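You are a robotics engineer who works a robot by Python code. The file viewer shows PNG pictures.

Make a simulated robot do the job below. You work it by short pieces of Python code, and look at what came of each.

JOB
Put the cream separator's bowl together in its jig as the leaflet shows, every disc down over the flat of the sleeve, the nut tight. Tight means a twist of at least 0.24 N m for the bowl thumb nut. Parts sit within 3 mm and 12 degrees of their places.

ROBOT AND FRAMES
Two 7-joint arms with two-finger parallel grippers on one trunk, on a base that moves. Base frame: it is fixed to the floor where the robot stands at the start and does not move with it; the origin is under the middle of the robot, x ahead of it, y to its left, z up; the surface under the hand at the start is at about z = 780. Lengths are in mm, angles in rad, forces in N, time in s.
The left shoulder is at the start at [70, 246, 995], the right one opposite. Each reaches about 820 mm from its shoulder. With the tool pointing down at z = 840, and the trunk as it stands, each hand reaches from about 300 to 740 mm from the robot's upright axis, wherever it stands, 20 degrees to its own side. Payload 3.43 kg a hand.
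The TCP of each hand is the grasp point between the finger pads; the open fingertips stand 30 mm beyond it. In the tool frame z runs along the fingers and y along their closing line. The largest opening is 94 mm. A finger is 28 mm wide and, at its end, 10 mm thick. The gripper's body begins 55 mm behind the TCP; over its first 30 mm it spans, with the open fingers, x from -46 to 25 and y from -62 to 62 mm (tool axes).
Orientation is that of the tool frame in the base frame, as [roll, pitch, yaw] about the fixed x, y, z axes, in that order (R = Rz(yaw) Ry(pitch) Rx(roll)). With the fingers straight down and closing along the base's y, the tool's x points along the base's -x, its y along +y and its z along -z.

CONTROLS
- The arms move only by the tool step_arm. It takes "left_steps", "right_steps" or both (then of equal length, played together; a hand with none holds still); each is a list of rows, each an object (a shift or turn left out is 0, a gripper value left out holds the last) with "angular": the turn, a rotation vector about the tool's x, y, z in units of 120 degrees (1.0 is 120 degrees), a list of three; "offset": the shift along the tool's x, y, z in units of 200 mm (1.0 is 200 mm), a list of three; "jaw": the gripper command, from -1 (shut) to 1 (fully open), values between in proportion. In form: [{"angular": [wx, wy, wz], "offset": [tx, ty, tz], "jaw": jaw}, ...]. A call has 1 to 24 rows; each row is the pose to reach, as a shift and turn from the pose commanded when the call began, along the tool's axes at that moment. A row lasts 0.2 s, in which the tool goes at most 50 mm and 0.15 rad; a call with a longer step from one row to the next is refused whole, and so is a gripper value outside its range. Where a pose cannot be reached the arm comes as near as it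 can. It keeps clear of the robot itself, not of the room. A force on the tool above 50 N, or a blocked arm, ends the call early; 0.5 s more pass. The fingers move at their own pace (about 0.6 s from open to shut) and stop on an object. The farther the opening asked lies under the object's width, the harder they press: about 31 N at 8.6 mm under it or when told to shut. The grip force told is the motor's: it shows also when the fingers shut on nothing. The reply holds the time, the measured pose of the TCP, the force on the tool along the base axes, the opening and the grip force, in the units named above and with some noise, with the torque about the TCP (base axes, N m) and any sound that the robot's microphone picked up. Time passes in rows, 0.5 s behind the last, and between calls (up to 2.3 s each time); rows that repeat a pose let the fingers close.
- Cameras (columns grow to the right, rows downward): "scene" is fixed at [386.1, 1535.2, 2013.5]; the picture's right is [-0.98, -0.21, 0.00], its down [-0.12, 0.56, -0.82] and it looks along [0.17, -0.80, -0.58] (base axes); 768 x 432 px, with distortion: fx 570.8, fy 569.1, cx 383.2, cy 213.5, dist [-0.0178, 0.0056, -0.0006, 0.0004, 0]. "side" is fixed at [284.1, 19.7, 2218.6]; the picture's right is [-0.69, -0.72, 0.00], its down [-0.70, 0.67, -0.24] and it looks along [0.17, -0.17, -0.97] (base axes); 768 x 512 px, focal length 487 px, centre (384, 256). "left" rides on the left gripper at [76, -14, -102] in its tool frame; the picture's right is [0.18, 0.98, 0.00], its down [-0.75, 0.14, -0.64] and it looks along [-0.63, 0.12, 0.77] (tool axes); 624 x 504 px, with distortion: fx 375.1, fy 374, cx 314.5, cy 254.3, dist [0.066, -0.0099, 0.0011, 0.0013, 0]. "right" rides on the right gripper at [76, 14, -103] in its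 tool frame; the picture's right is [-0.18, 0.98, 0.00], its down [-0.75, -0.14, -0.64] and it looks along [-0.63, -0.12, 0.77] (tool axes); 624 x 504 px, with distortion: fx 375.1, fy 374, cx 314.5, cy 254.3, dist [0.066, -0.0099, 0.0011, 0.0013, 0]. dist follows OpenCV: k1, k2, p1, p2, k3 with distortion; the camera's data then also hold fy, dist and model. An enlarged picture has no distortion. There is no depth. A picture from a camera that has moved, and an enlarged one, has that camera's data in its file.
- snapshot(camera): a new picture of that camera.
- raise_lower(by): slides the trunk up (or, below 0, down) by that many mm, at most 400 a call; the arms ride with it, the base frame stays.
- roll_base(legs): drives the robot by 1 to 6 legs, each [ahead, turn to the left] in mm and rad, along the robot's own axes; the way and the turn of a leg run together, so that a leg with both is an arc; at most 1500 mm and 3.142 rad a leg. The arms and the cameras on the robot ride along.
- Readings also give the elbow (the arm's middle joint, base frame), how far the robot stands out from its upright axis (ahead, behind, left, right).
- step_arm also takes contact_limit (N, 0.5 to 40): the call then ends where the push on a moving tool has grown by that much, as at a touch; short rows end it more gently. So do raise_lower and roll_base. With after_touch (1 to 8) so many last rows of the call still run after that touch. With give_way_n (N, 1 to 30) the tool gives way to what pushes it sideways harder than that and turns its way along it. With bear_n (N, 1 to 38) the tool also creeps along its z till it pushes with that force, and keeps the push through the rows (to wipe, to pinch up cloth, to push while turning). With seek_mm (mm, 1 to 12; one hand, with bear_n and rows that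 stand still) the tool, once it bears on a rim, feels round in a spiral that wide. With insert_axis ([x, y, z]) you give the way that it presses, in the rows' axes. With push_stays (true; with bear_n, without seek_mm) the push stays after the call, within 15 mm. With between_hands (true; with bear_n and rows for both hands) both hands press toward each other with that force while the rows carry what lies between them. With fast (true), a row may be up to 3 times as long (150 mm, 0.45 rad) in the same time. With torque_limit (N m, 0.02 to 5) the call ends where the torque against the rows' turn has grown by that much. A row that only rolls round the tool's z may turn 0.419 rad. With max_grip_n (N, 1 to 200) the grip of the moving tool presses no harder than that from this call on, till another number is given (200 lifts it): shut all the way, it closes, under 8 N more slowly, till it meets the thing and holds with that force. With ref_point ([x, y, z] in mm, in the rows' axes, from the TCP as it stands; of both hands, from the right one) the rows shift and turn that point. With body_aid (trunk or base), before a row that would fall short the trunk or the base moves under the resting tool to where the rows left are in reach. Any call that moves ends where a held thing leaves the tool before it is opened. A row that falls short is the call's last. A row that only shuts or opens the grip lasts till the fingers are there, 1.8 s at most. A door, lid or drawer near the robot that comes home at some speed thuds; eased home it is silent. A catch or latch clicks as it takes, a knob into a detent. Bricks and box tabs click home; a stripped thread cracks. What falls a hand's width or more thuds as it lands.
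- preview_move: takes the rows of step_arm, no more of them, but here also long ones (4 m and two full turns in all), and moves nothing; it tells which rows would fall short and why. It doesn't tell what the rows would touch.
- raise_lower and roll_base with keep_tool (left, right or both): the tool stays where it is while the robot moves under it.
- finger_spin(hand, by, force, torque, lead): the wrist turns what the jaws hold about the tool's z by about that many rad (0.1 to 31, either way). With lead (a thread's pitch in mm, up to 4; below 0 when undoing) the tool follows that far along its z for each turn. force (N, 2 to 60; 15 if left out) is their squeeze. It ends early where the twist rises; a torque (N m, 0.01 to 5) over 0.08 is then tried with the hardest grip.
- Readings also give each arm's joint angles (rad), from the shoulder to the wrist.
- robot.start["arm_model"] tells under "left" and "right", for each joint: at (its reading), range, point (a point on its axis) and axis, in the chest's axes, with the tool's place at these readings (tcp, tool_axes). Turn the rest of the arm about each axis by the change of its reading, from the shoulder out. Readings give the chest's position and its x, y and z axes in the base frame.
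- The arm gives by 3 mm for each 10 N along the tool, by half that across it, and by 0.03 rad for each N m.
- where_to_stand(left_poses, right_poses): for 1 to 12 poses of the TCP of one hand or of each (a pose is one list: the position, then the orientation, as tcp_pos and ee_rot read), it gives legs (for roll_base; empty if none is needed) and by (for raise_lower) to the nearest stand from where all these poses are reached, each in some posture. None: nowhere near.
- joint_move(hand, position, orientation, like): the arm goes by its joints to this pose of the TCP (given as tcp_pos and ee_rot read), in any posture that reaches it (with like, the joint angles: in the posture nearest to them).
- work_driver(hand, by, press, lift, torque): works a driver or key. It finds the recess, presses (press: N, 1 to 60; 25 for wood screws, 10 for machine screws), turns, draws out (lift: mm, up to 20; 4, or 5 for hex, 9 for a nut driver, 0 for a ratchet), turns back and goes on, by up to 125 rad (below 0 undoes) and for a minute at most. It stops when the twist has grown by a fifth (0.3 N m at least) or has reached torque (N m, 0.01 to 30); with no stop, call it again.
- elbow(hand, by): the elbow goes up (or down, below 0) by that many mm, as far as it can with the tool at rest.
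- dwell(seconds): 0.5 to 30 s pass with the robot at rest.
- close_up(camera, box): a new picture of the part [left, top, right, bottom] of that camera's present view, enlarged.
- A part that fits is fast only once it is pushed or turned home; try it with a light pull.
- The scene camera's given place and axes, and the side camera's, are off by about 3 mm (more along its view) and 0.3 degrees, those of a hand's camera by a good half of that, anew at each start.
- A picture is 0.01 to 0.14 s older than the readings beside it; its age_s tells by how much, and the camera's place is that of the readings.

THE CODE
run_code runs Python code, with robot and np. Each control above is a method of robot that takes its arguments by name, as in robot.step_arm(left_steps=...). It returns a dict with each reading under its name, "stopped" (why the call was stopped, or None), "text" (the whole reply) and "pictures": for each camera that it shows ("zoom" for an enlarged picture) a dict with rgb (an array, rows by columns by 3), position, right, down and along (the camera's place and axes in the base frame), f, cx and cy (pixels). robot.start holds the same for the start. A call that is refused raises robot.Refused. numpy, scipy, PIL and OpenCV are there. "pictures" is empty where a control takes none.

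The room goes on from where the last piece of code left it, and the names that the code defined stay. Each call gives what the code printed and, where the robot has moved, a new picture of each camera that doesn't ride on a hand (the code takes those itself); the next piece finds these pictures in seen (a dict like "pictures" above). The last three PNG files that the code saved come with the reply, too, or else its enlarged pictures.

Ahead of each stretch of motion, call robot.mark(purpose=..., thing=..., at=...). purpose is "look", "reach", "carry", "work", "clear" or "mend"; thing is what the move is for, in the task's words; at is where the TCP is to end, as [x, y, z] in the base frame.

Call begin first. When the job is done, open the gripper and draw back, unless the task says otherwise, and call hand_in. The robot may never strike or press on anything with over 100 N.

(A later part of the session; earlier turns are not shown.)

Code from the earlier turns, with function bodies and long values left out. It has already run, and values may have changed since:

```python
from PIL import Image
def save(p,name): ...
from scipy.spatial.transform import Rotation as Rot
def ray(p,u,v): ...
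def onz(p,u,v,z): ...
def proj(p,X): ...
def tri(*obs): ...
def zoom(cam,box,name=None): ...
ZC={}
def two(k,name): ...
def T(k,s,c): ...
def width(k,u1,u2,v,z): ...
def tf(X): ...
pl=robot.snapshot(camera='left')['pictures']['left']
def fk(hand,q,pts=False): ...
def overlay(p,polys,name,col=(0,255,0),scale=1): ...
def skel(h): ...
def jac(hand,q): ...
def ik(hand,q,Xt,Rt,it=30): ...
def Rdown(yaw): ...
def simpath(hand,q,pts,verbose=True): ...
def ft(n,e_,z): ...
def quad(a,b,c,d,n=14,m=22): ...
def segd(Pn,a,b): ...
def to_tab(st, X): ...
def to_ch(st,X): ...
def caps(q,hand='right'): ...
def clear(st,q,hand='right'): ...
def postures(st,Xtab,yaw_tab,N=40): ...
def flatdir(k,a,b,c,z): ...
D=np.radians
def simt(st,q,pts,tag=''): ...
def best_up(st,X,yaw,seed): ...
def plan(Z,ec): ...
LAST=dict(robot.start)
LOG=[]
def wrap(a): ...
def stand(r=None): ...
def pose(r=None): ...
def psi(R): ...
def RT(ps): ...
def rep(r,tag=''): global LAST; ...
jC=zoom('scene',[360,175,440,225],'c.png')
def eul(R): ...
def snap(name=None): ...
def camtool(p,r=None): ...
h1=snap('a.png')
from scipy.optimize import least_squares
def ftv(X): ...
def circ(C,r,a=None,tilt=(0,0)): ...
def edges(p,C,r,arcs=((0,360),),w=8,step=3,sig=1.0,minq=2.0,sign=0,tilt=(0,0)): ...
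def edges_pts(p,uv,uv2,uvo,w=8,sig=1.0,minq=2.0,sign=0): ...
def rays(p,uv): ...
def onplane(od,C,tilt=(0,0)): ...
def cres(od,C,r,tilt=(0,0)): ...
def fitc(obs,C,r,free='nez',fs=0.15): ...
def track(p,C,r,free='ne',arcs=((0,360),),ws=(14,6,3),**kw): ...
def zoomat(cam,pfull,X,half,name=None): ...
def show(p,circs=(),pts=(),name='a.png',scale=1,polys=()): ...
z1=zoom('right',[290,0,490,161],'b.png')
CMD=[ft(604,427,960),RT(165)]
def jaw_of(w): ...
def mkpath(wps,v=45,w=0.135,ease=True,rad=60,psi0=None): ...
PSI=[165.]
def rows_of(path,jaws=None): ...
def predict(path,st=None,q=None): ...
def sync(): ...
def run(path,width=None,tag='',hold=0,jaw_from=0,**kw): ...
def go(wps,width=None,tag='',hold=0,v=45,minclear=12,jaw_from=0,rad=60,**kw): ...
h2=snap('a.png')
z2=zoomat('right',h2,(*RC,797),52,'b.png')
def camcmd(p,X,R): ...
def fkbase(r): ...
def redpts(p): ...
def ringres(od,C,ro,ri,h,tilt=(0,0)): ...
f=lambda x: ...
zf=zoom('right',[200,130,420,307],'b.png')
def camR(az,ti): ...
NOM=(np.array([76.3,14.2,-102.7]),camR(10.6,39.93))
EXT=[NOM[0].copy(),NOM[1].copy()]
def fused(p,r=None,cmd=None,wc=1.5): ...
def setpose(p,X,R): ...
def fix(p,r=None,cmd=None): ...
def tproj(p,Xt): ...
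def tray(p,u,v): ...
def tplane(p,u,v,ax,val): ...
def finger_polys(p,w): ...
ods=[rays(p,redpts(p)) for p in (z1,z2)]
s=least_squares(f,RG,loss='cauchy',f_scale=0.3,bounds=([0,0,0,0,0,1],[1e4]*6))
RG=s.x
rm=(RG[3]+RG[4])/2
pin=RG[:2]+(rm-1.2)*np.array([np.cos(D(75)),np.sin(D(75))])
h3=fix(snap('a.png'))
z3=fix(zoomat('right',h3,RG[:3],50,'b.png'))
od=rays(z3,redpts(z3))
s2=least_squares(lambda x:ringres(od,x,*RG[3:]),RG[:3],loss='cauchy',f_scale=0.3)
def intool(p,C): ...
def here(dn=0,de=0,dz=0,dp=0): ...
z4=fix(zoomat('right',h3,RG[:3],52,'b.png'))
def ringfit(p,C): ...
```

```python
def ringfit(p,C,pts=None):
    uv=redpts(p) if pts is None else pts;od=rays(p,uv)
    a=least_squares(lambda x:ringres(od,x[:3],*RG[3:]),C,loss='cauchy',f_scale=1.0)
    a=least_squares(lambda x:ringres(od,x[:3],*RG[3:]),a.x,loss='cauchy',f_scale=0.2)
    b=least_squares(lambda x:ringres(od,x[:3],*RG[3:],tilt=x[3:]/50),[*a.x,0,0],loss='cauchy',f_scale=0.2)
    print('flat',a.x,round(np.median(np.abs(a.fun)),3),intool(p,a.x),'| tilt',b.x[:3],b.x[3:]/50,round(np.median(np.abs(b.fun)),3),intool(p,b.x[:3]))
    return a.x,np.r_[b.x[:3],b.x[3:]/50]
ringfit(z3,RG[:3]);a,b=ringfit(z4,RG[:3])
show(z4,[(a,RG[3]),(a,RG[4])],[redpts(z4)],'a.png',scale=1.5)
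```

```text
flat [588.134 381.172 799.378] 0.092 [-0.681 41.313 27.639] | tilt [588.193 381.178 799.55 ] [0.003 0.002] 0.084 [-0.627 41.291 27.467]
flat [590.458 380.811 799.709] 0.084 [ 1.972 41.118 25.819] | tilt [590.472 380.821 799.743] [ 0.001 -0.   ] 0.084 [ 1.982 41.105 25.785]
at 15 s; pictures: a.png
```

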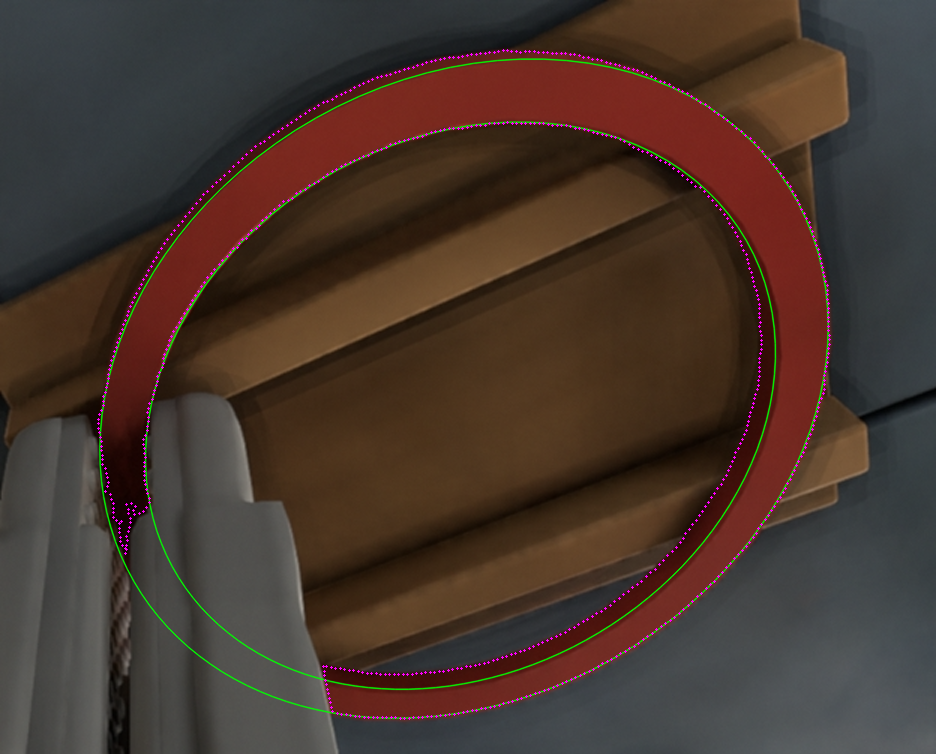

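```python
robot.mark(purpose='carry',thing='bowl ring',at=ft(763,187,860).round().tolist())
go([(599,421,900,165),(735,385,962,135),(763,300,962,100),(763,187,962,90)],tag='carry',v=40)
j1=fix(snap('a.png'));JC=np.array([721.5,185.,836])
zj1=fix(zoomat('right',j1,JC,58,'b.png'))
zr1=fix(zoomat('right',j1,(722,185,936),52,'c.png'))
a,b=ringfit(zr1,(722,185,936))
```

```text
predict q [ 2.92  0.53 -1.45  1.92  0.46 -0.8  -1.44] err 0.0 (44, 'body', 'pump') rows 14
carry t 18.8 stop: None | tcp [763.1 186.7 962.5] psi 90.3 zaxis [-0.001 -0.003] | F [-0.2 -0.2 -1.1] T [-0.01  0.02 -0.01] w 6.8 g 24.9
    q [ 2.72  0.51 -1.45  1.92  0.78 -0.88 -1.64] elb [ 522.  245. 1381.] stand [ 111.1   72.2   90.3 1164.4] (73, 'body', 'pump')
     {"right joints allow a turn about the tool's z of": [4.887, -1.571]}
flat [721.618 184.344 937.007] 0.099 [ 2.172 41.101 25.603] | tilt [721.393 184.608 936.117] [-0.012  0.008] 0.085 [ 1.907 41.324 26.493]
at 19 s; pictures: scene, side, a.png, b.png, c.png
```

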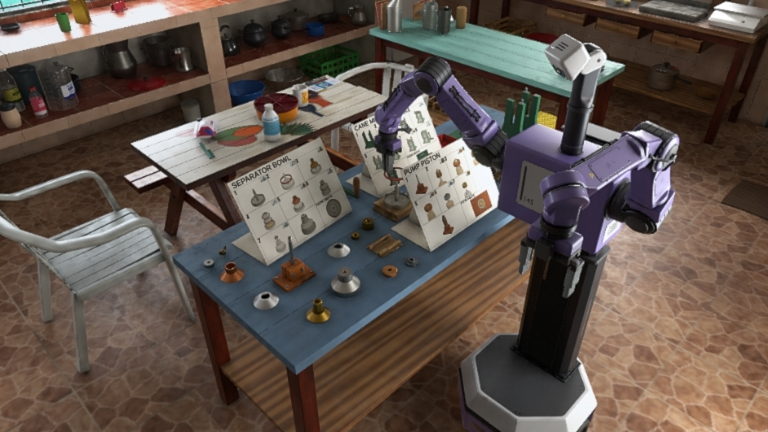

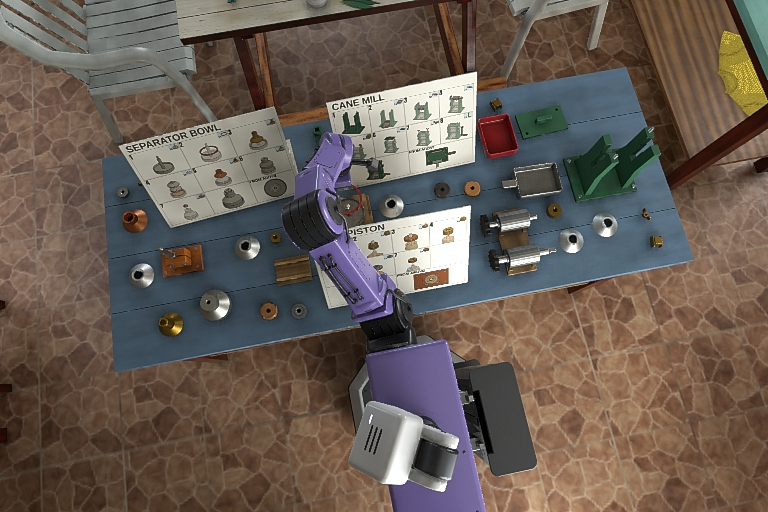

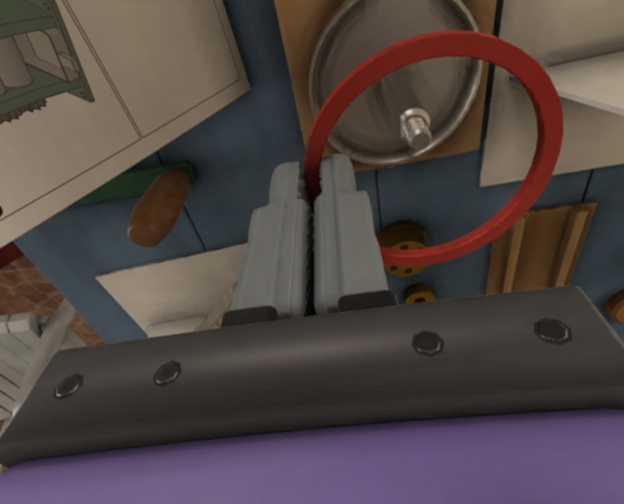

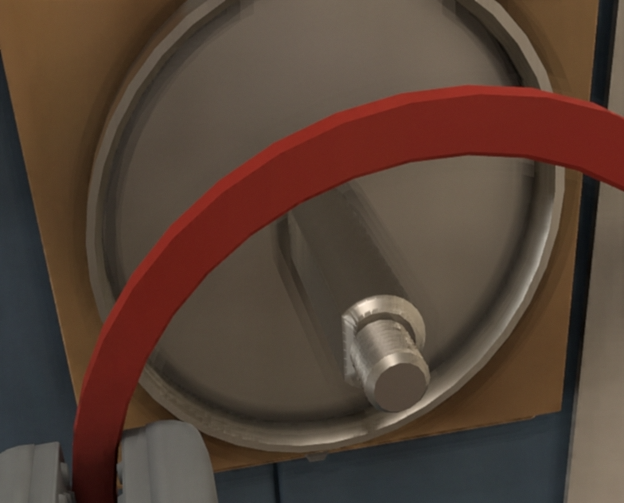

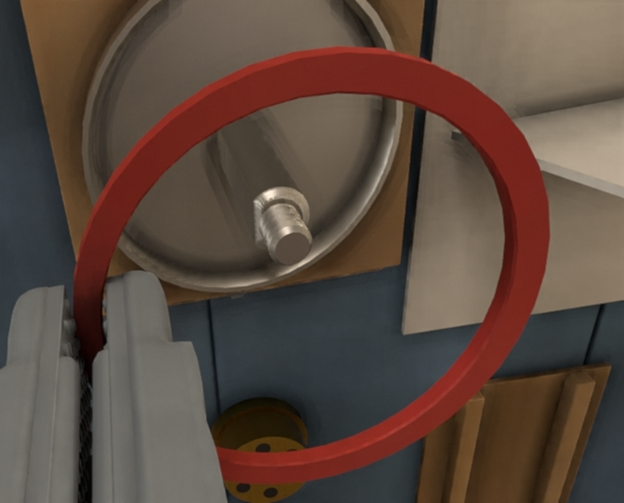

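```python
zs1=fix(zoom('right',[365,70,455,160],'a.png'))
zoom('side',[243,126,273,152],'b.png')
a=zoom('scene',[305,294,333,314])['rgb'];b=zoom('side',[262,177,290,199])['rgb']
Image.fromarray(np.vstack([a,b])).save('c.png')
```

```text
at 19 s; pictures: a.png, b.png, c.png
```

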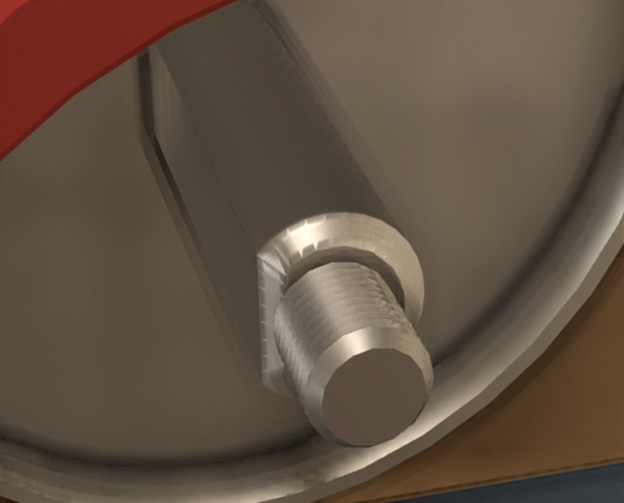

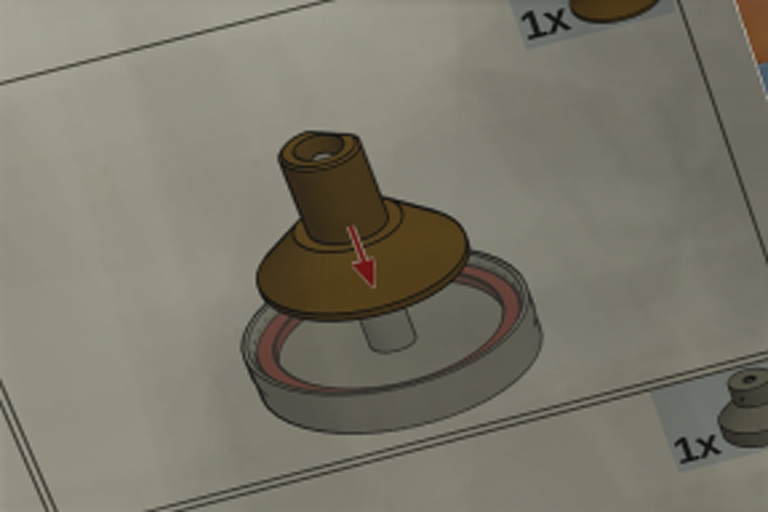

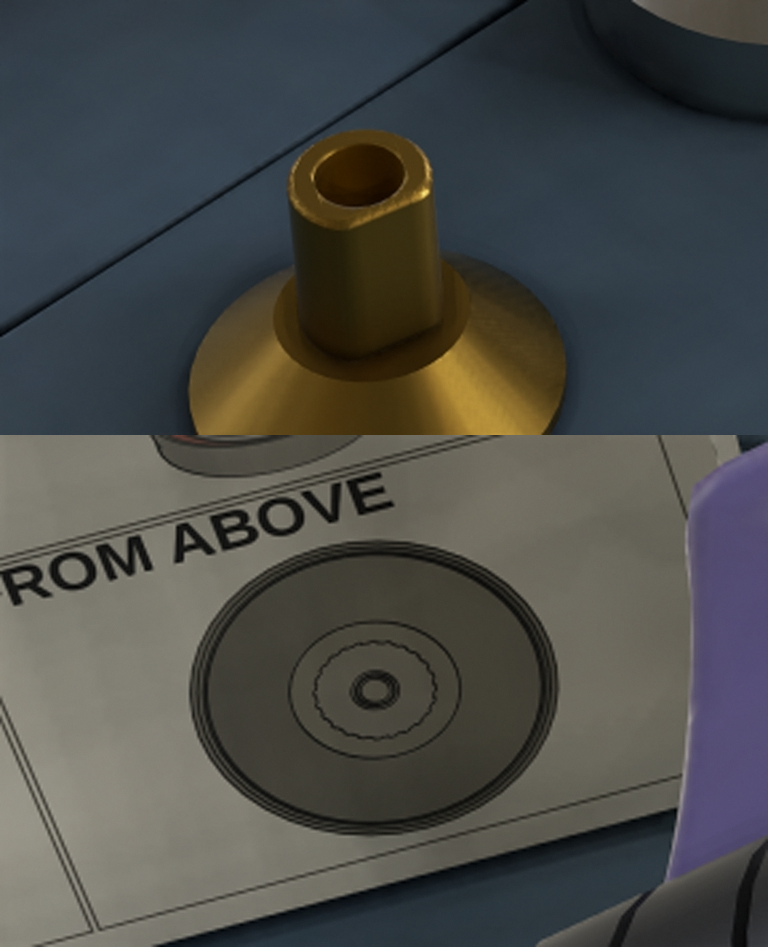

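```python
C,r_,res,uv=track(zj1,(721.5,184,836),49.2,'ner',arcs=((-30,45),(90,200)),ws=(25,10,4),sign=0);print(C,r_,res,len(uv))
show(zj1,[(C,r_)],[uv],'a.png',scale=1.5)
for z in (900,903,906):
    print(z,tf(onz(zs1,375,397,z)), tf(onz(zs1,258,255,z-18)),tf(onz(zs1,263,385,z-18)))
print(tri((zs1,375,397),(jC,355,52))[0], tf(tri((zs1,375,397),(jC,355,52))[0]),tri((zs1,375,397),(jC,355,52))[1])
```

```text
[721.69  178.069 836.   ] 52.487411866168365 0.173 37
900 [715.327 188.528 900.   ] [721.295 182.432 882.   ] [721.311 194.144 882.   ]
903 [715.959 187.102 903.   ] [721.766 181.249 885.   ] [721.782 192.767 885.   ]
906 [716.591 185.677 906.   ] [722.236 180.065 888.   ] [722.252 191.39  888.   ]
[ 708.827 -229.737  897.745] [719.47  193.847 897.745] [6.2, 6.2]
at 19 s; pictures: a.png
```

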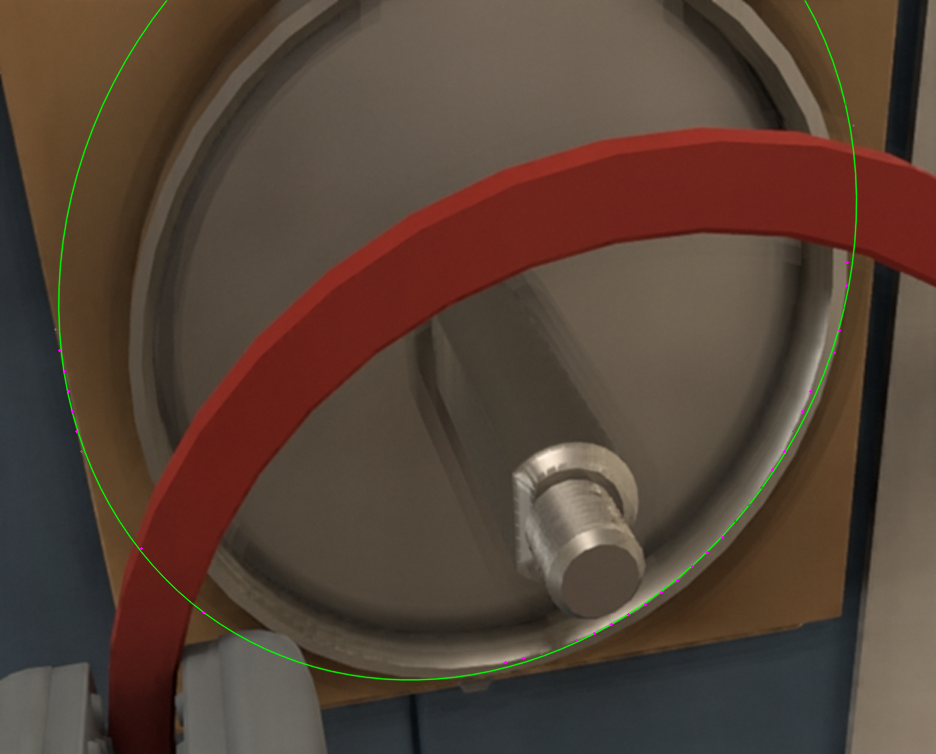

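```python
man=np.array([(87,240),(95,165),(125,85),(565,190),(553,85),(290,451),(523,320),(200,420)])
C,r_,res,n_=fitc([(zj1,man)],(716,184,836),48,'ner',fs=1);print(C,r_,res)
def chroma(p):
    q=dict((k,v) for k,v in p.items() if not k.startswith('_g'));im=p['rgb'].astype(float);s=(im[...,0]-im[...,2])/(im.sum(2)+10)*600
    q['rgb']=np.clip(np.stack([s]*3,2),0,255).astype(np.uint8);return q
cj1=chroma(zj1)
C,r_,res,uv=track(cj1,C,r_,'ner',ws=(5,3),sign=1,minq=3);print(C,r_,res,len(uv));uvj1=uv
show(zj1,[(C,r_)],[uv],'a.png',scale=1.5);JR=(C,r_)
```

```text
[717.346 182.752 836.   ] 48.01663355971481 0.26
[717.753 183.236 836.   ] 47.99007498028044 0.054 84
at 19 s; pictures: a.png
```

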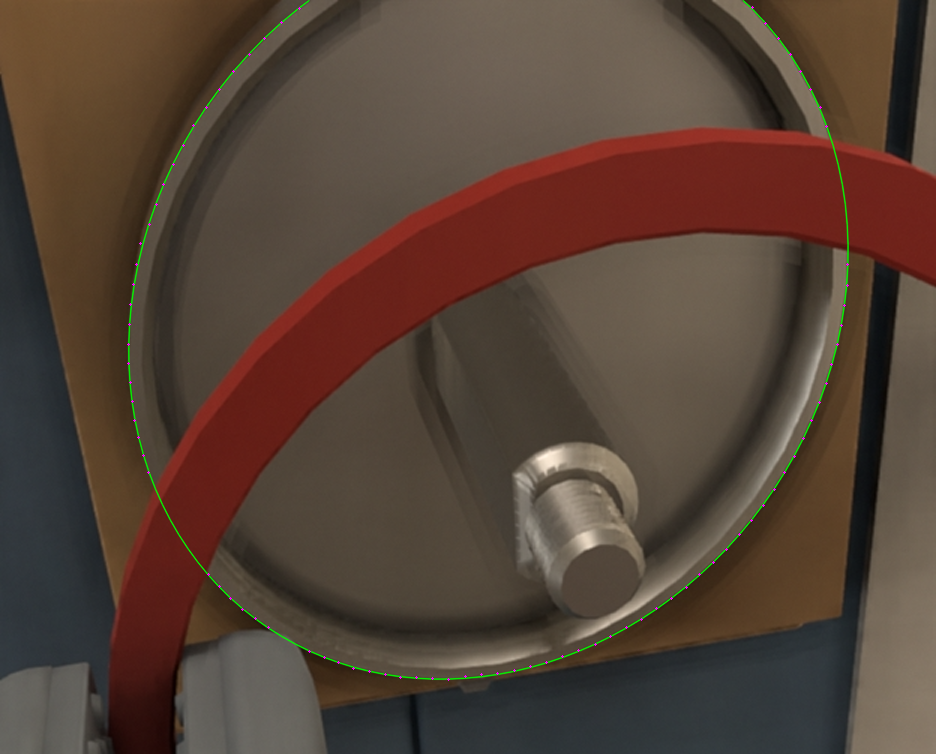

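```python
JC=np.array([717.,184.8])
go([(JC[0]+41.1,JC[1]+2.1,935,90),(JC[0]+41.1,JC[1]+2.1,876,90)],tag='lower',v=30,rad=15)
j2=fix(snap('c.png'));zj2=fix(zoomat('right',j2,(*JC,838),58,'b.png'))
a,b=ringfit(zj2,(*JC,850))
zs2=fix(zoomat('right',j2,(*JC,897),14))
C,r_,res,uv=track(chroma(zj2),(*JC,831),49,'ner',arcs=((-100,-20),(170,270)),ws=(8,4),sign=1,minq=3);print(C,r_,res,len(uv))
show(zj2,[(C,r_)],[uv],'a.png',scale=1.5);save(zs2,'c.png')
```

```text
predict q [ 2.68  0.72 -1.34  1.89  0.77 -0.63 -1.76] err 0.1 (36, 'fing', 'cane') rows 5
lower t 20.2 stop: None | tcp [758.2 186.4 875.2] psi 90.3 zaxis [-0.003 -0.004] | F [-0.5 -0.3  0. ] T [ 0.02  0.   -0.02] w 6.8 g 24.8
    q [ 2.68  0.73 -1.34  1.88  0.77 -0.64 -1.76] elb [ 569.  237. 1342.] stand [ 111.9   72.5   90.3 1165. ] (35, 'fing', 'cane')
     {"right joints allow a turn about the tool's z of": [4.887, -1.571]}
flat [717.176 184.406 849.781] 0.075 [ 2.208 41.136 25.702] | tilt [717.2   184.442 849.702] [-0.004 -0.   ] 0.063 [ 2.173 41.111 25.781]
[717.517 185.11  831.   ] 49.05488365773743 0.042 45
at 20 s; pictures: scene, side, b.png, a.png, c.png
```

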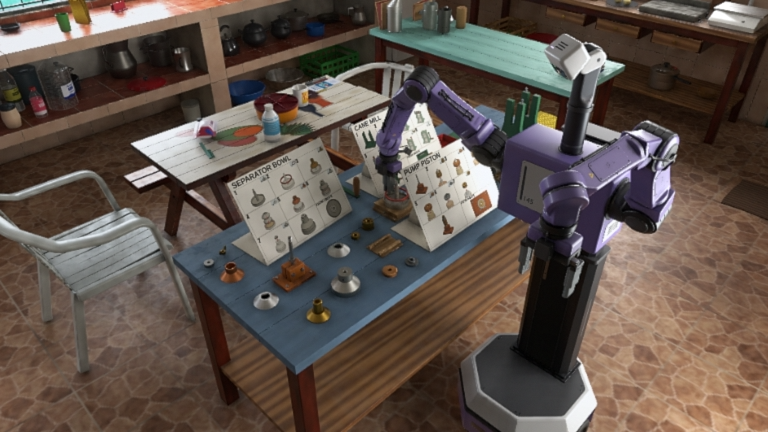

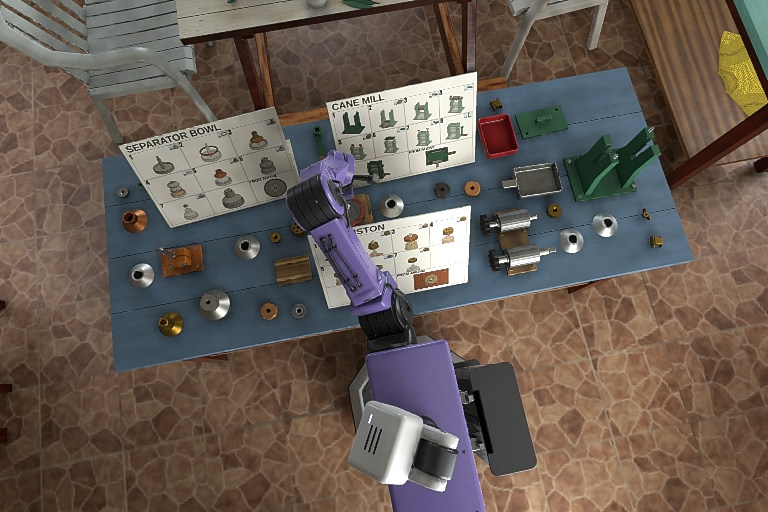

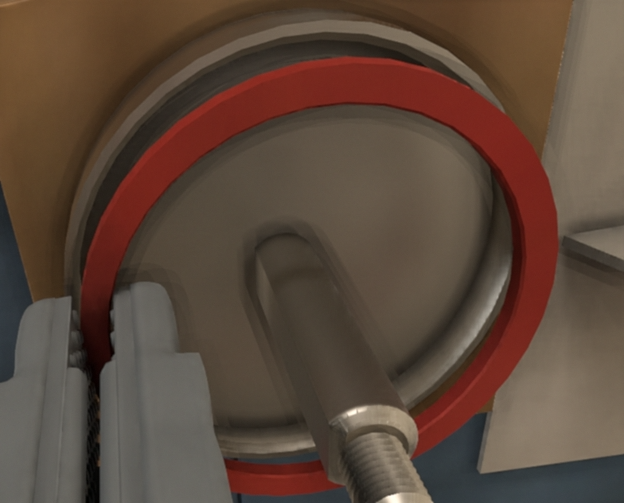

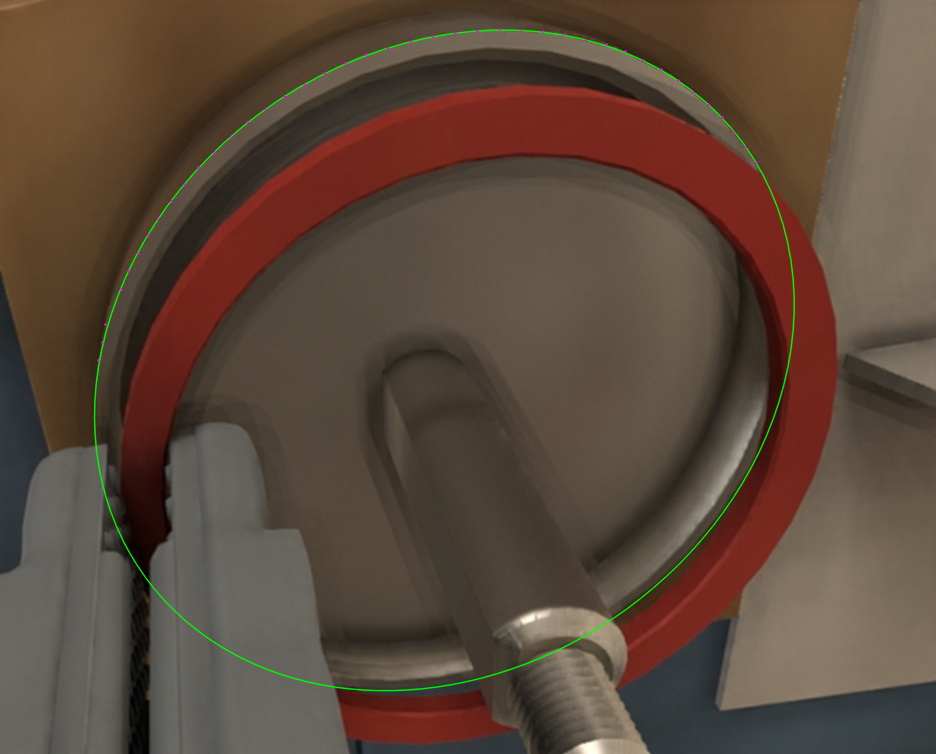

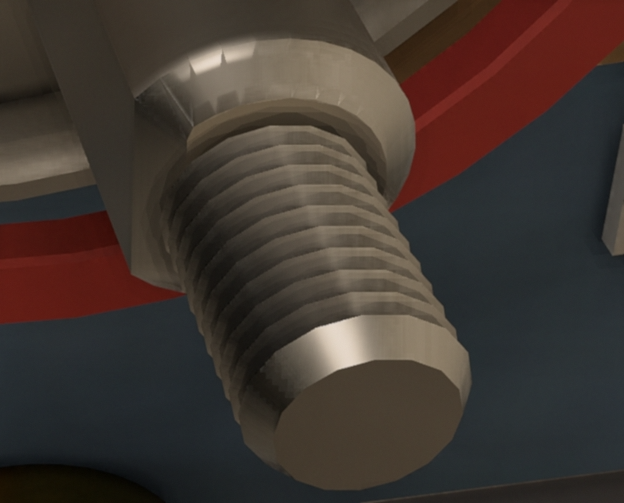

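```python
uvj2=uv
print('rim',fitc([(zj1,uvj1),(zj2,uvj2)],(*JC,831),49,'nezr'))
X,er=tri((zs1,375,397),(zs2,369,425));print('top',tf(X),er);ST=tf(X)
obs=[]
for p in (zs1,zs2):
    c0=tf(onz(p,*((375,397) if p is zs1 else (369,425)),ST[2]));C,r_,res,u=track(p,c0,3.9,'ner',ws=(10,5));print(C,r_,res);obs.append((p,u))
print(fitc(obs,ST,3.9,'nezr'))
A,er=tri((zs1,258,255),(zs2,134,98));B,er2=tri((zs1,263,385),(zs2,131,273));print(tf(A),tf(B),er,er2)
for p,a_,b_ in ((zs1,(258,255),(263,385)),(zs2,(134,98),(131,273))):
    A=tf(onz(p,*a_,ST[2]-19));B=tf(onz(p,*b_,ST[2]-19));print(A,B,np.degrees(np.arctan2(-(B-A)[0],(B-A)[1])))
C,r_,res,u=track(zj2,(*JC,831),46.9,'ner',arcs=((-110,-10),(235,270)),ws=(5,3),sign=1);print('rim inner',C,r_,res)
```

```text
rim (array([717.307, 184.388, 832.52 ]), np.float64(48.70561453676329), 0.085, 129)
top [716.875 185.525 906.441] [0.2, 0.2]
[716.799 185.524 906.441] 3.9718758491770823 0.047
[717.152 185.633 906.441] 3.9336057033044725 0.02
(array([717.048, 185.593, 906.447]), np.float64(3.9468928951521476), 0.094, 232)
[722.563 179.889 888.586] [722.516 191.197 888.5  ] [0.2, 0.2] [0.2, 0.2]
[722.149 180.285 887.441] [722.165 191.646 887.441] -0.0795766788032927
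[722.503 180.836 887.441] [722.428 192.193 887.441] 0.37539168750842317
rim inner [717.201 183.088 831.   ] 45.22892129571262 0.075
at 20 s; pictures: none, as the robot has not moved
```

```python
JC=np.array([717.2,185.2])
h_=here(dn=0.2,de=0.5)
go([(h_[0],h_[1],866,90),(h_[0],h_[1],858,90)],tag='seat',v=3,rad=1,contact_limit=2.5)
zj3=fix(zoomat('right',fix(snap()),(*JC,832),56,'a.png'));a,b=ringfit(zj3,(*JC,835))
zoom('scene',[368,185,428,225],'b.png')
```

```text
predict q [ 2.67  0.77 -1.32  1.87  0.77 -0.59 -1.78] err 0.0 (27, 'fing', 'cane') rows 8
seat t 22.1 stop: None | tcp [758.5 187.2 858.2] psi 90.3 zaxis [-0.001 -0.004] | F [-0.2 -0.   1.2] T [-0.01 -0.03  0.  ] w 6.7 g 25.1
    q [ 2.67  0.78 -1.31  1.86  0.76 -0.6  -1.77] elb [ 578.  234. 1330.] stand [ 111.4   72.5   90.3 1165. ] (26, 'fing', 'cane')
     {"right joints allow a turn about the tool's z of": [5.061, -1.571]}
flat [717.636 184.649 832.67 ] 0.097 [ 2.199 41.186 25.718] | tilt [717.773 184.586 832.898] [-0.004 -0.007] 0.074 [ 2.262 41.05  25.49 ]
at 22 s; pictures: scene, side, a.png, b.png
```

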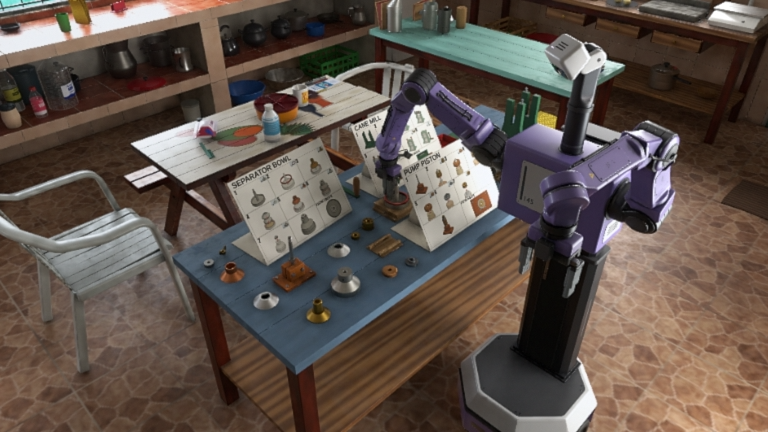

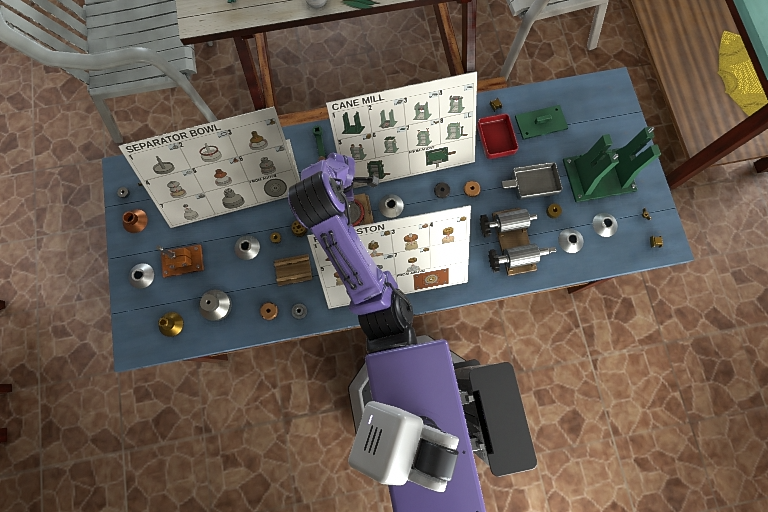

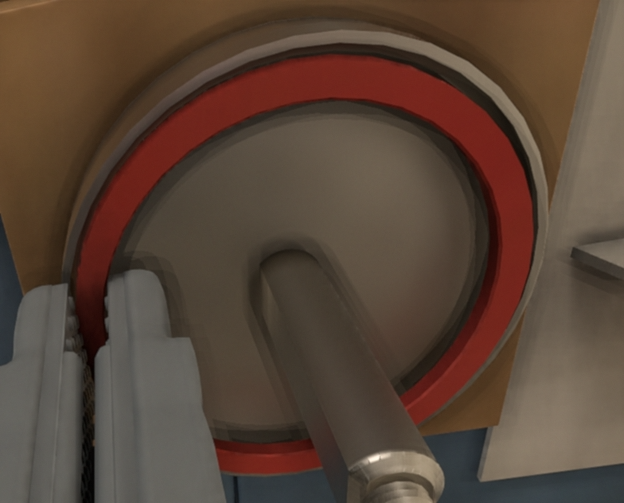

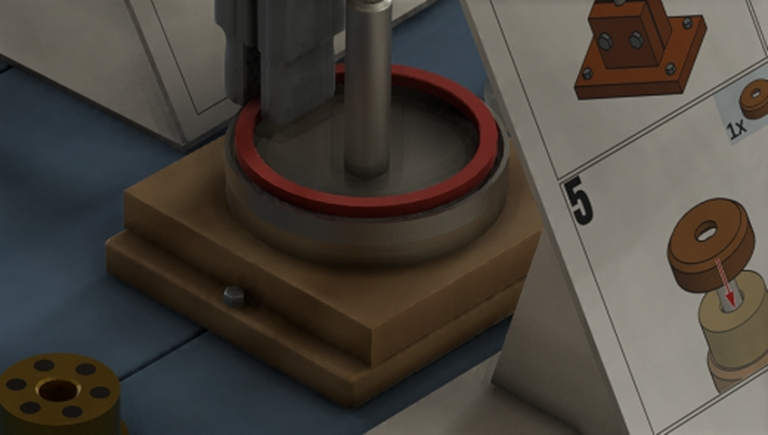

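```python
for z in (827,829,831):
    C,r_,res,uv=track(chroma(zj3),(717.3,185,z),49.2,'ner',arcs=((-130,-10),(165,230)),ws=(6,3),sign=1,minq=3)
    C1,r1,res1,_=fitc([(zj1,uvj1)],(*JC,z),49,'ner');C2,r2,res2,_=fitc([(zj2,uvj2)],(*JC,z),49,'ner')
    print(z,'j3',C,round(r_,2),res,'j2',C2,round(r2,2),'j1',C1,round(r1,2))
C,r_,res,uv=track(chroma(zj3),(717.3,185,829),49.2,'ner',arcs=((-130,-10),(165,230)),ws=(6,3),sign=1,minq=3)
Ci,ri,res,ui=track(zj3,C,47.3,'ner',arcs=((-130,-20),(175,230)),ws=(5,3),sign=1,minq=3);print(Ci,ri,res)
show(zj3,[(C,r_),(Ci,ri)],[uv,ui],'a.png',scale=2)
```

```text
827 j3 [716.463 186.433 827.   ] 50.0 0.043 j2 [716.743 187.123 827.   ] 50.38 j1 [716.486 186.102 827.   ] 49.89
829 j3 [716.906 185.238 829.   ] 49.2 0.045 j2 [717.129 186.107 829.   ] 49.71 j1 [716.767 185.465 829.   ] 49.46
831 j3 [717.353 184.11  831.   ] 48.45 0.047 j2 [717.514 185.091 831.   ] 49.04 j1 [717.049 184.828 831.   ] 49.04
[716.95  185.279 829.   ] 47.366261052384075 0.034
at 22 s; pictures: a.png
```

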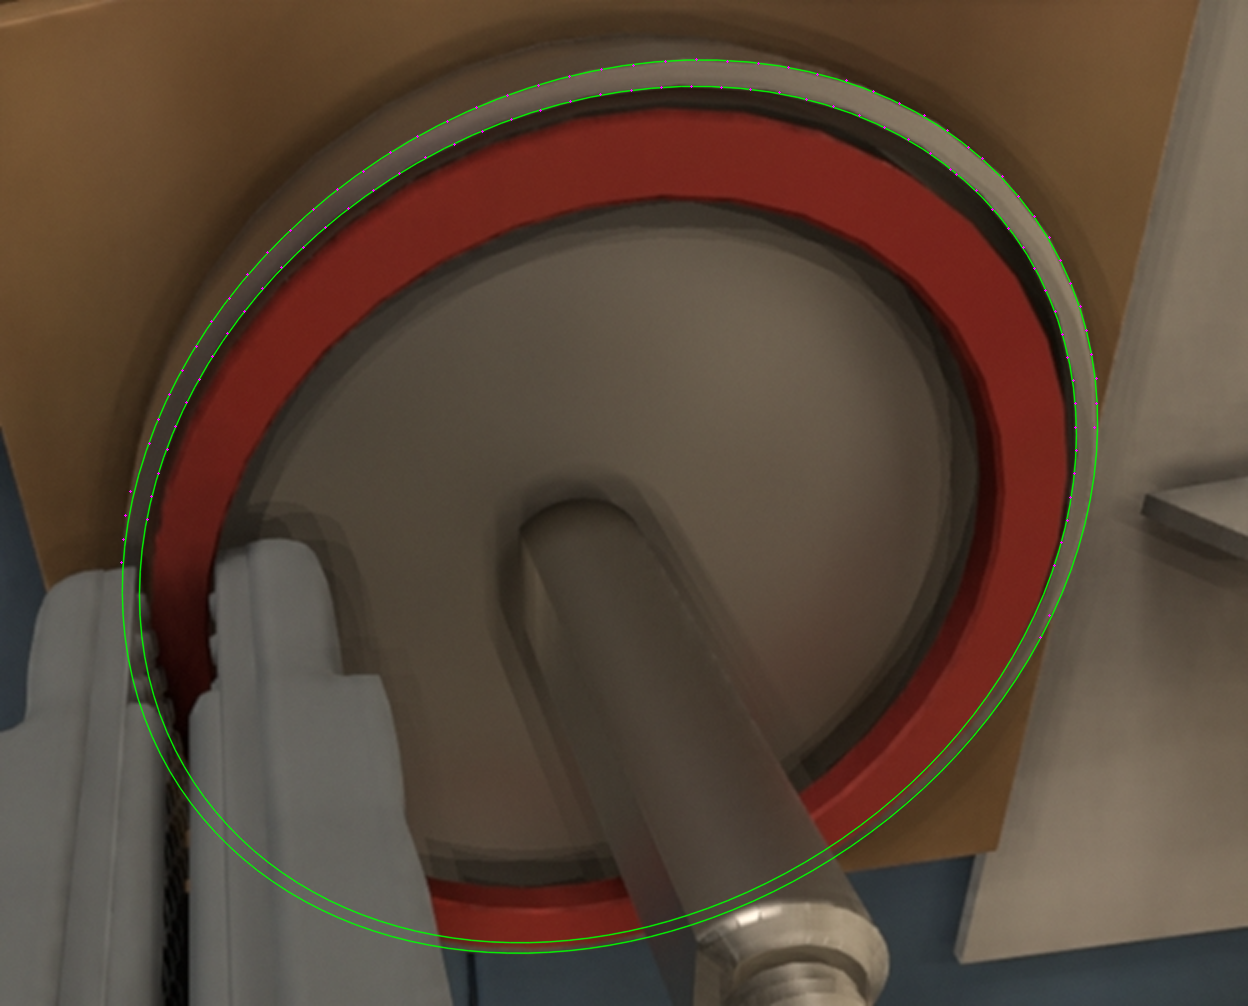

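```python
h_=here(dn=-0.8,de=0.8,dz=-0.3)
run(np.array([h_]*2),tag='centre')
robot.mark(purpose='clear',thing='bowl ring',at=ft(h_[0],h_[1],955).round().tolist())
run(np.array([h_]*3),width=20,tag='open')
go([(h_[0],h_[1],955,90)],tag='up')
j4=fix(snap());zj4=fix(zoomat('right',j4,(*JC,822),56,'a.png'));a,b=ringfit(zj4,(*JC,820))
zoom('scene',[368,185,428,225],'b.png')
```

```text
centre t 22.8 stop: None | tcp [757.3 187.7 859.4] psi 90.1 zaxis [-0.001 -0.003] | F [ 1.5 -0.5  2.8] T [ 0.02 -0.06  0.01] w 6.7 g 25.4
    q [ 2.67  0.77 -1.31  1.87  0.76 -0.59 -1.78] elb [ 577.  237. 1327.] stand [ 111.6   72.4   90.3 1165. ] (27, 'fing', 'cane')
     {"right joints allow a turn about the tool's z of": [5.061, -1.571]}
open t 23.8 stop: None | tcp [756.1 187.6 858.9] psi 90.1 zaxis [ 0.002 -0.004] | F [-0.8 -0.2  2. ] T [0.01 0.02 0.01] w 19.7 g 0.0
    q [ 2.67  0.77 -1.31  1.87  0.76 -0.59 -1.78] elb [ 577.  237. 1327.] stand [ 110.1   71.9   90.3 1165.6] (29, 'fing', 'cane')
     {'left_mean force': [-0.11, -0.08, -0.05], 'right_mean force': [-0.8, 0.22, 2.99], "right joints allow a turn about the tool's z of": [5.061, -1.571]}
   predict q [ 2.72  0.52 -1.44  1.94  0.77 -0.84 -1.66] err 0.0 (38, 'fing', 'cane') rows 4
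up t 25.1 stop: None | tcp [756.7 187.8 954.4] psi 90.1 zaxis [ 0.002 -0.003] | F [0.3 0.9 0.4] T [0.02 0.   0.  ] w 19.8 g 0.1
    q [ 2.72  0.51 -1.44  1.94  0.78 -0.84 -1.66] elb [ 523.  247. 1379.] stand [ 110.7   71.7   90.3 1165.4] (68, 'body', 'pump')
     {"right joints allow a turn about the tool's z of": [4.887, -1.571]}
flat [716.66  185.308 826.444] 0.102 [  1.898  40.48  128.468] | tilt [716.584 185.31  826.459] [0.007 0.001] 0.103 [  1.896  40.556 128.453]
at 25 s; pictures: scene, side, a.png, b.png
```

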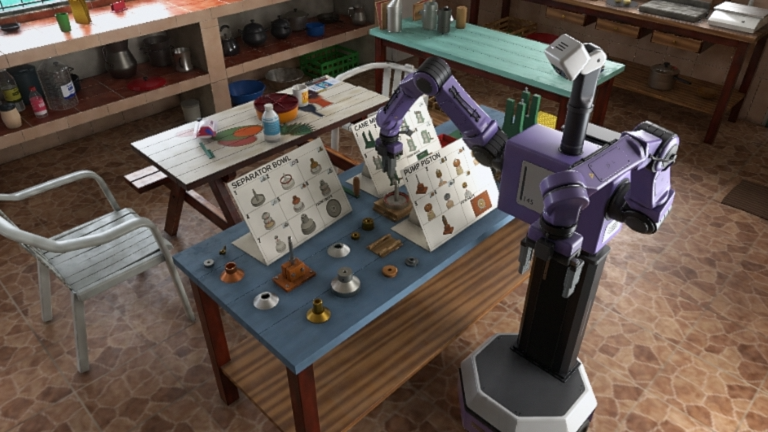

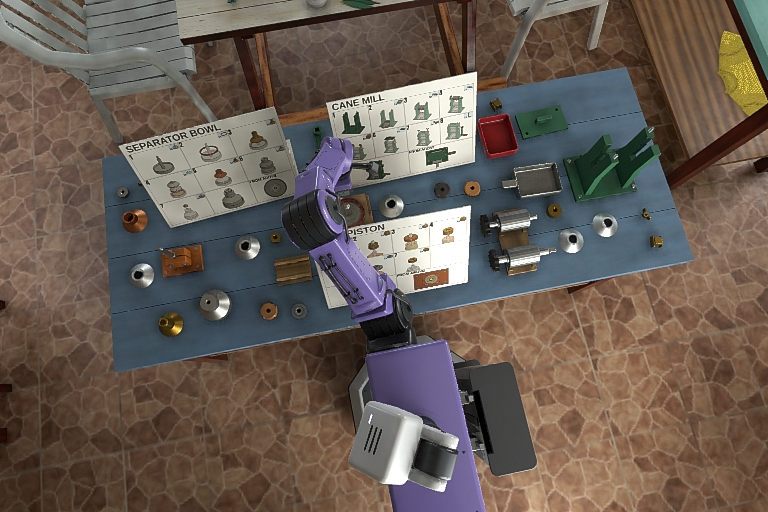

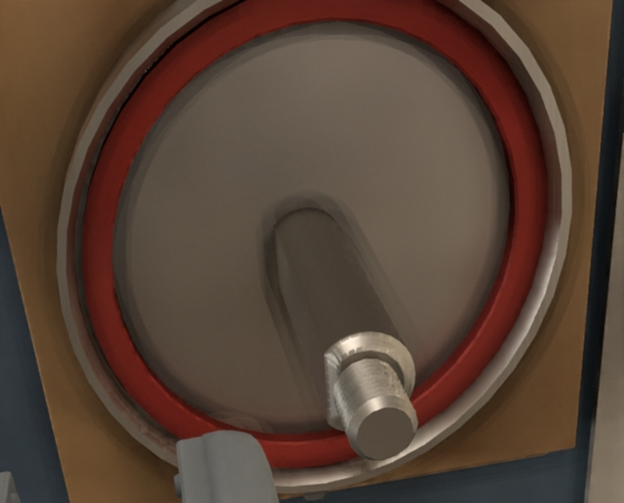

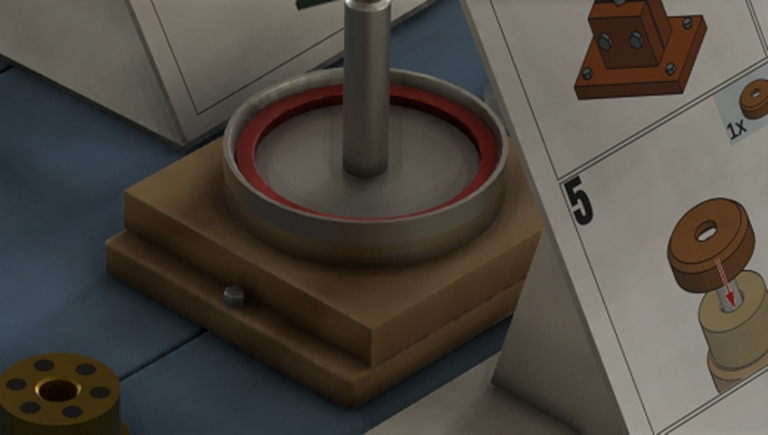

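```python
def chestT(r):
    A=Rot.from_matrix(np.array(r['chest axes']).T).as_euler('xyz')[2]
    return np.array(r['chest position']),Rot.from_euler('z',A).as_matrix()
def drive(e_to,n_to=111.):
    st=stand();d=e_to-st[1];herr=np.pi/2-st[2]
    # one slight arc: brings n back toward n_to and keeps the heading near parallel
    want=np.arctan2(-(n_to-st[0])*np.sign(d),abs(d))      # mean heading offset needed
    turn=float(np.clip(0.5*(2*(want+herr))+0.5*herr,-0.02,0.02)) if (abs(n_to-st[0])>4 or abs(herr)>0.008) else 0.
    c0,A0=chestT(LAST);r=robot.roll_base(legs=[[float(d),turn]]);rep(r,'drive');c1,A1=chestT(r)
    Xp=A1@A0.T@(CMD[0]-c0)+c1;Rp=A1@A0.T@CMD[1]
    Xm=(pose(r)[0]+fkbase(r)[0])/2
    CMD[0]=(Xp+2*Xm)/3;CMD[1]=Rp;PSI[0]=psi(Rp)+360*round((PSI[0]-psi(Rp))/360)
    return r
X,er=tri((pl,376,304),(ZC['sleeve'],312,177));print(tf(X),er,tf(onz(pl,376,304,838)))
SL=np.array([493.,759.])
robot.mark(purpose='reach',thing='distributor sleeve',at=ft(*SL,846).round().tolist())
drive(325)
lk=lambda ps:np.array([np.cos(D(ps)),np.sin(D(ps))])
lf=lambda ps:lk(ps+90)
v1=SL+38*lk(253)-6*lf(253)
go([(*v1,945,253)],width=60,tag='over sleeve')
s1=fix(snap('a.png'));zs_1=fix(zoomat('right',s1,(*SL,830),26,'b.png'))
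```

```text
[500.273 765.935 825.517] [0.3, 0.3] [492.893 754.586 838.   ]
drive t 27.1 stop: None | tcp [755.9 437.4 953.9] psi 90.1 zaxis [-0.001 -0.001] | F [ 0.9  0.3 -1. ] T [0.03 0.01 0.05] w 19.8 g 0.0
    q [ 2.72  0.52 -1.44  1.94  0.78 -0.84 -1.66] elb [ 525.  502. 1378.] stand [ 109.9  321.6   90.3 1164.2] (81, 'fing', 'sep')
   predict q [ 2.72  0.23 -0.29  2.14 -0.   -0.62 -2.9 ] err 0.0 (83, 'fing', 'rod') rows 23
over sleeve t 32.1 stop: None | tcp [475.  726.5 944.6] psi -106.9 zaxis [0.001 0.001] | F [-0.3 -0.4  0.1] T [ 0.01 -0.03  0.01] w 59.8 g 0.0
    q [ 2.75  0.32 -0.26  2.14 -0.2  -0.64 -2.74] elb [ 455.  528. 1404.] stand [ 109.4  323.3   90.3 1165.9] (144, 'fing2', 'rod')
     {"right joints allow a turn about the tool's z of": [3.491, -1.222]}
at 32 s; pictures: scene, side, a.png, b.png
```

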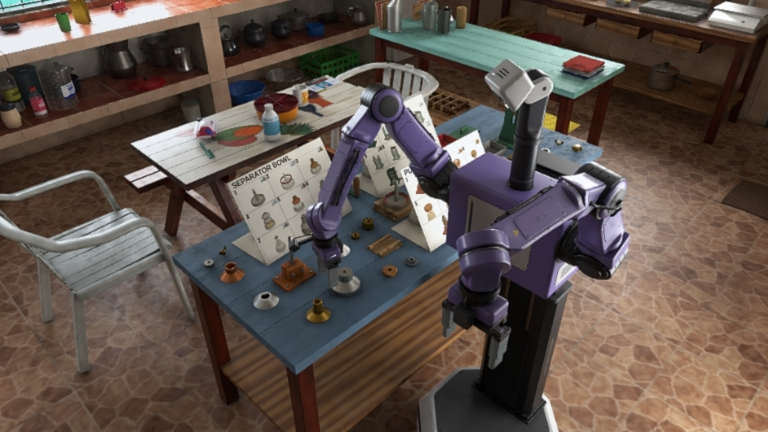

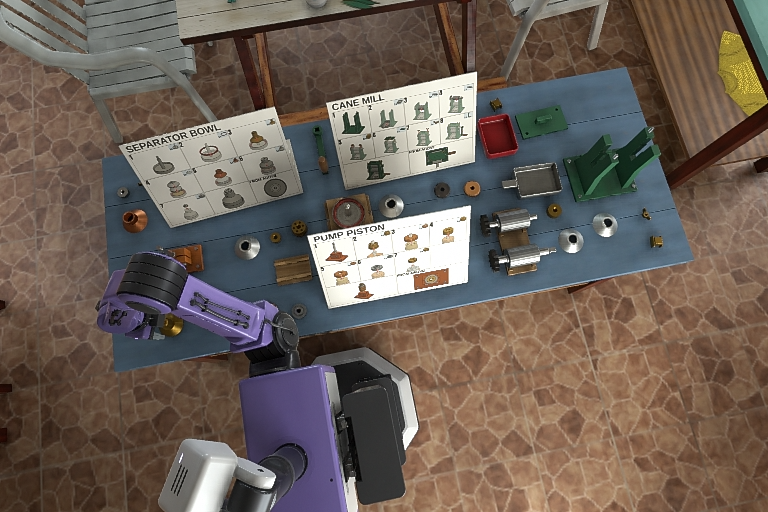

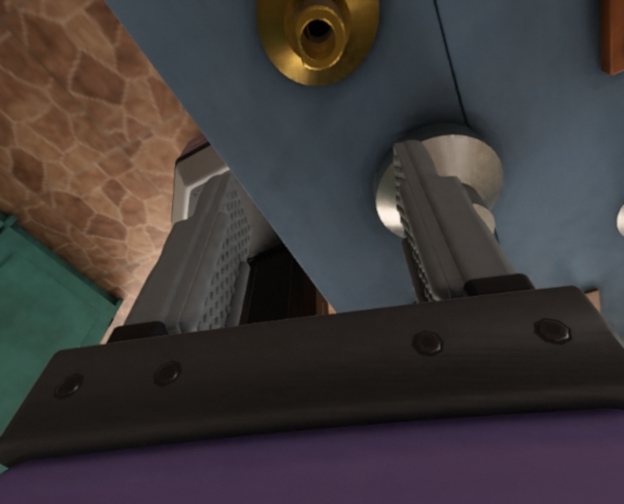

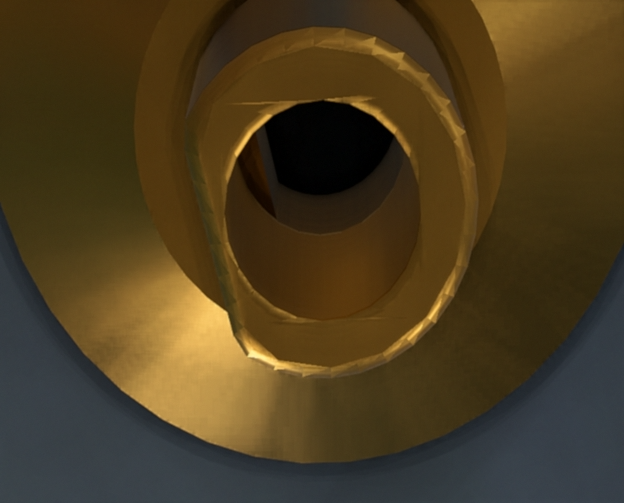

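```python
def seedc(p,man,z,r0,ws=(5,3),arcs=((0,360),),**kw):
    od=rays(p,man);Pn=onplane(od,(0,0,z));C,r_,res,_=fitc([(p,np.array(man,float))],(*Pn.mean(0)[:2],z),r0,'ner',fs=2)
    if ws: C,r_,res,uv=track(p,C,r_,'ner',arcs=arcs,ws=ws,**kw);return C,r_,res,uv
    return C,r_,res,np.array(man,float)
def linedir(p,a,b,z,C=None):
    A=tf(onz(p,*a,z));B=tf(onz(p,*b,z));t=(B-A)[:2];t/=np.linalg.norm(t);nn=np.array([t[1],-t[0]]);d=nn@(A[:2]-C[:2])
    if d<0: nn=-nn;d=-d
    return round(np.degrees(np.arctan2(nn[1],nn[0])),1),round(d,2)
o1=seedc(zs_1,[(224,220),(420,195),(325,101),(315,320)],837,8.3);print('bore',o1[:3])
o2=seedc(zs_1,[(135,110),(506,130),(165,5),(478,5),(180,255)],801,18.5,arcs=((0,200),(320,360)));print('shoulder',o2[:3])
o3=seedc(zs_1,[(315,463),(100,370),(10,230),(560,350),(620,265)],782,36,arcs=((190,320),));print('base',o3[:3])
print('outer flat',linedir(zs_1,(186,150),(231,335),835.5,o1[0]),'inner',linedir(zs_1,(255,130),(276,217),801,o2[0]),linedir(zs_1,(264,124),(276,178),783,o3[0]))
show(zs_1,[o1[:2],o2[:2],o3[:2]],[o1[3],o2[3],o3[3]],'a.png',scale=2)
zs_1b=fix(zoom('right',[270,0,370,80],'b.png'))
```

```text
bore (array([493.835, 758.646, 837.   ]), np.float64(8.511920547559722), 0.026)
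shoulder (array([493.819, 758.683, 801.   ]), np.float64(18.65682055622649), 0.014)
base (array([493.71 , 758.489, 782.   ]), np.float64(36.15490328861048), 0.022)
outer flat (np.float64(166.2), np.float64(10.41)) inner (np.float64(167.2), np.float64(6.13)) (np.float64(166.2), np.float64(6.05))
at 32 s; pictures: a.png, b.png
```

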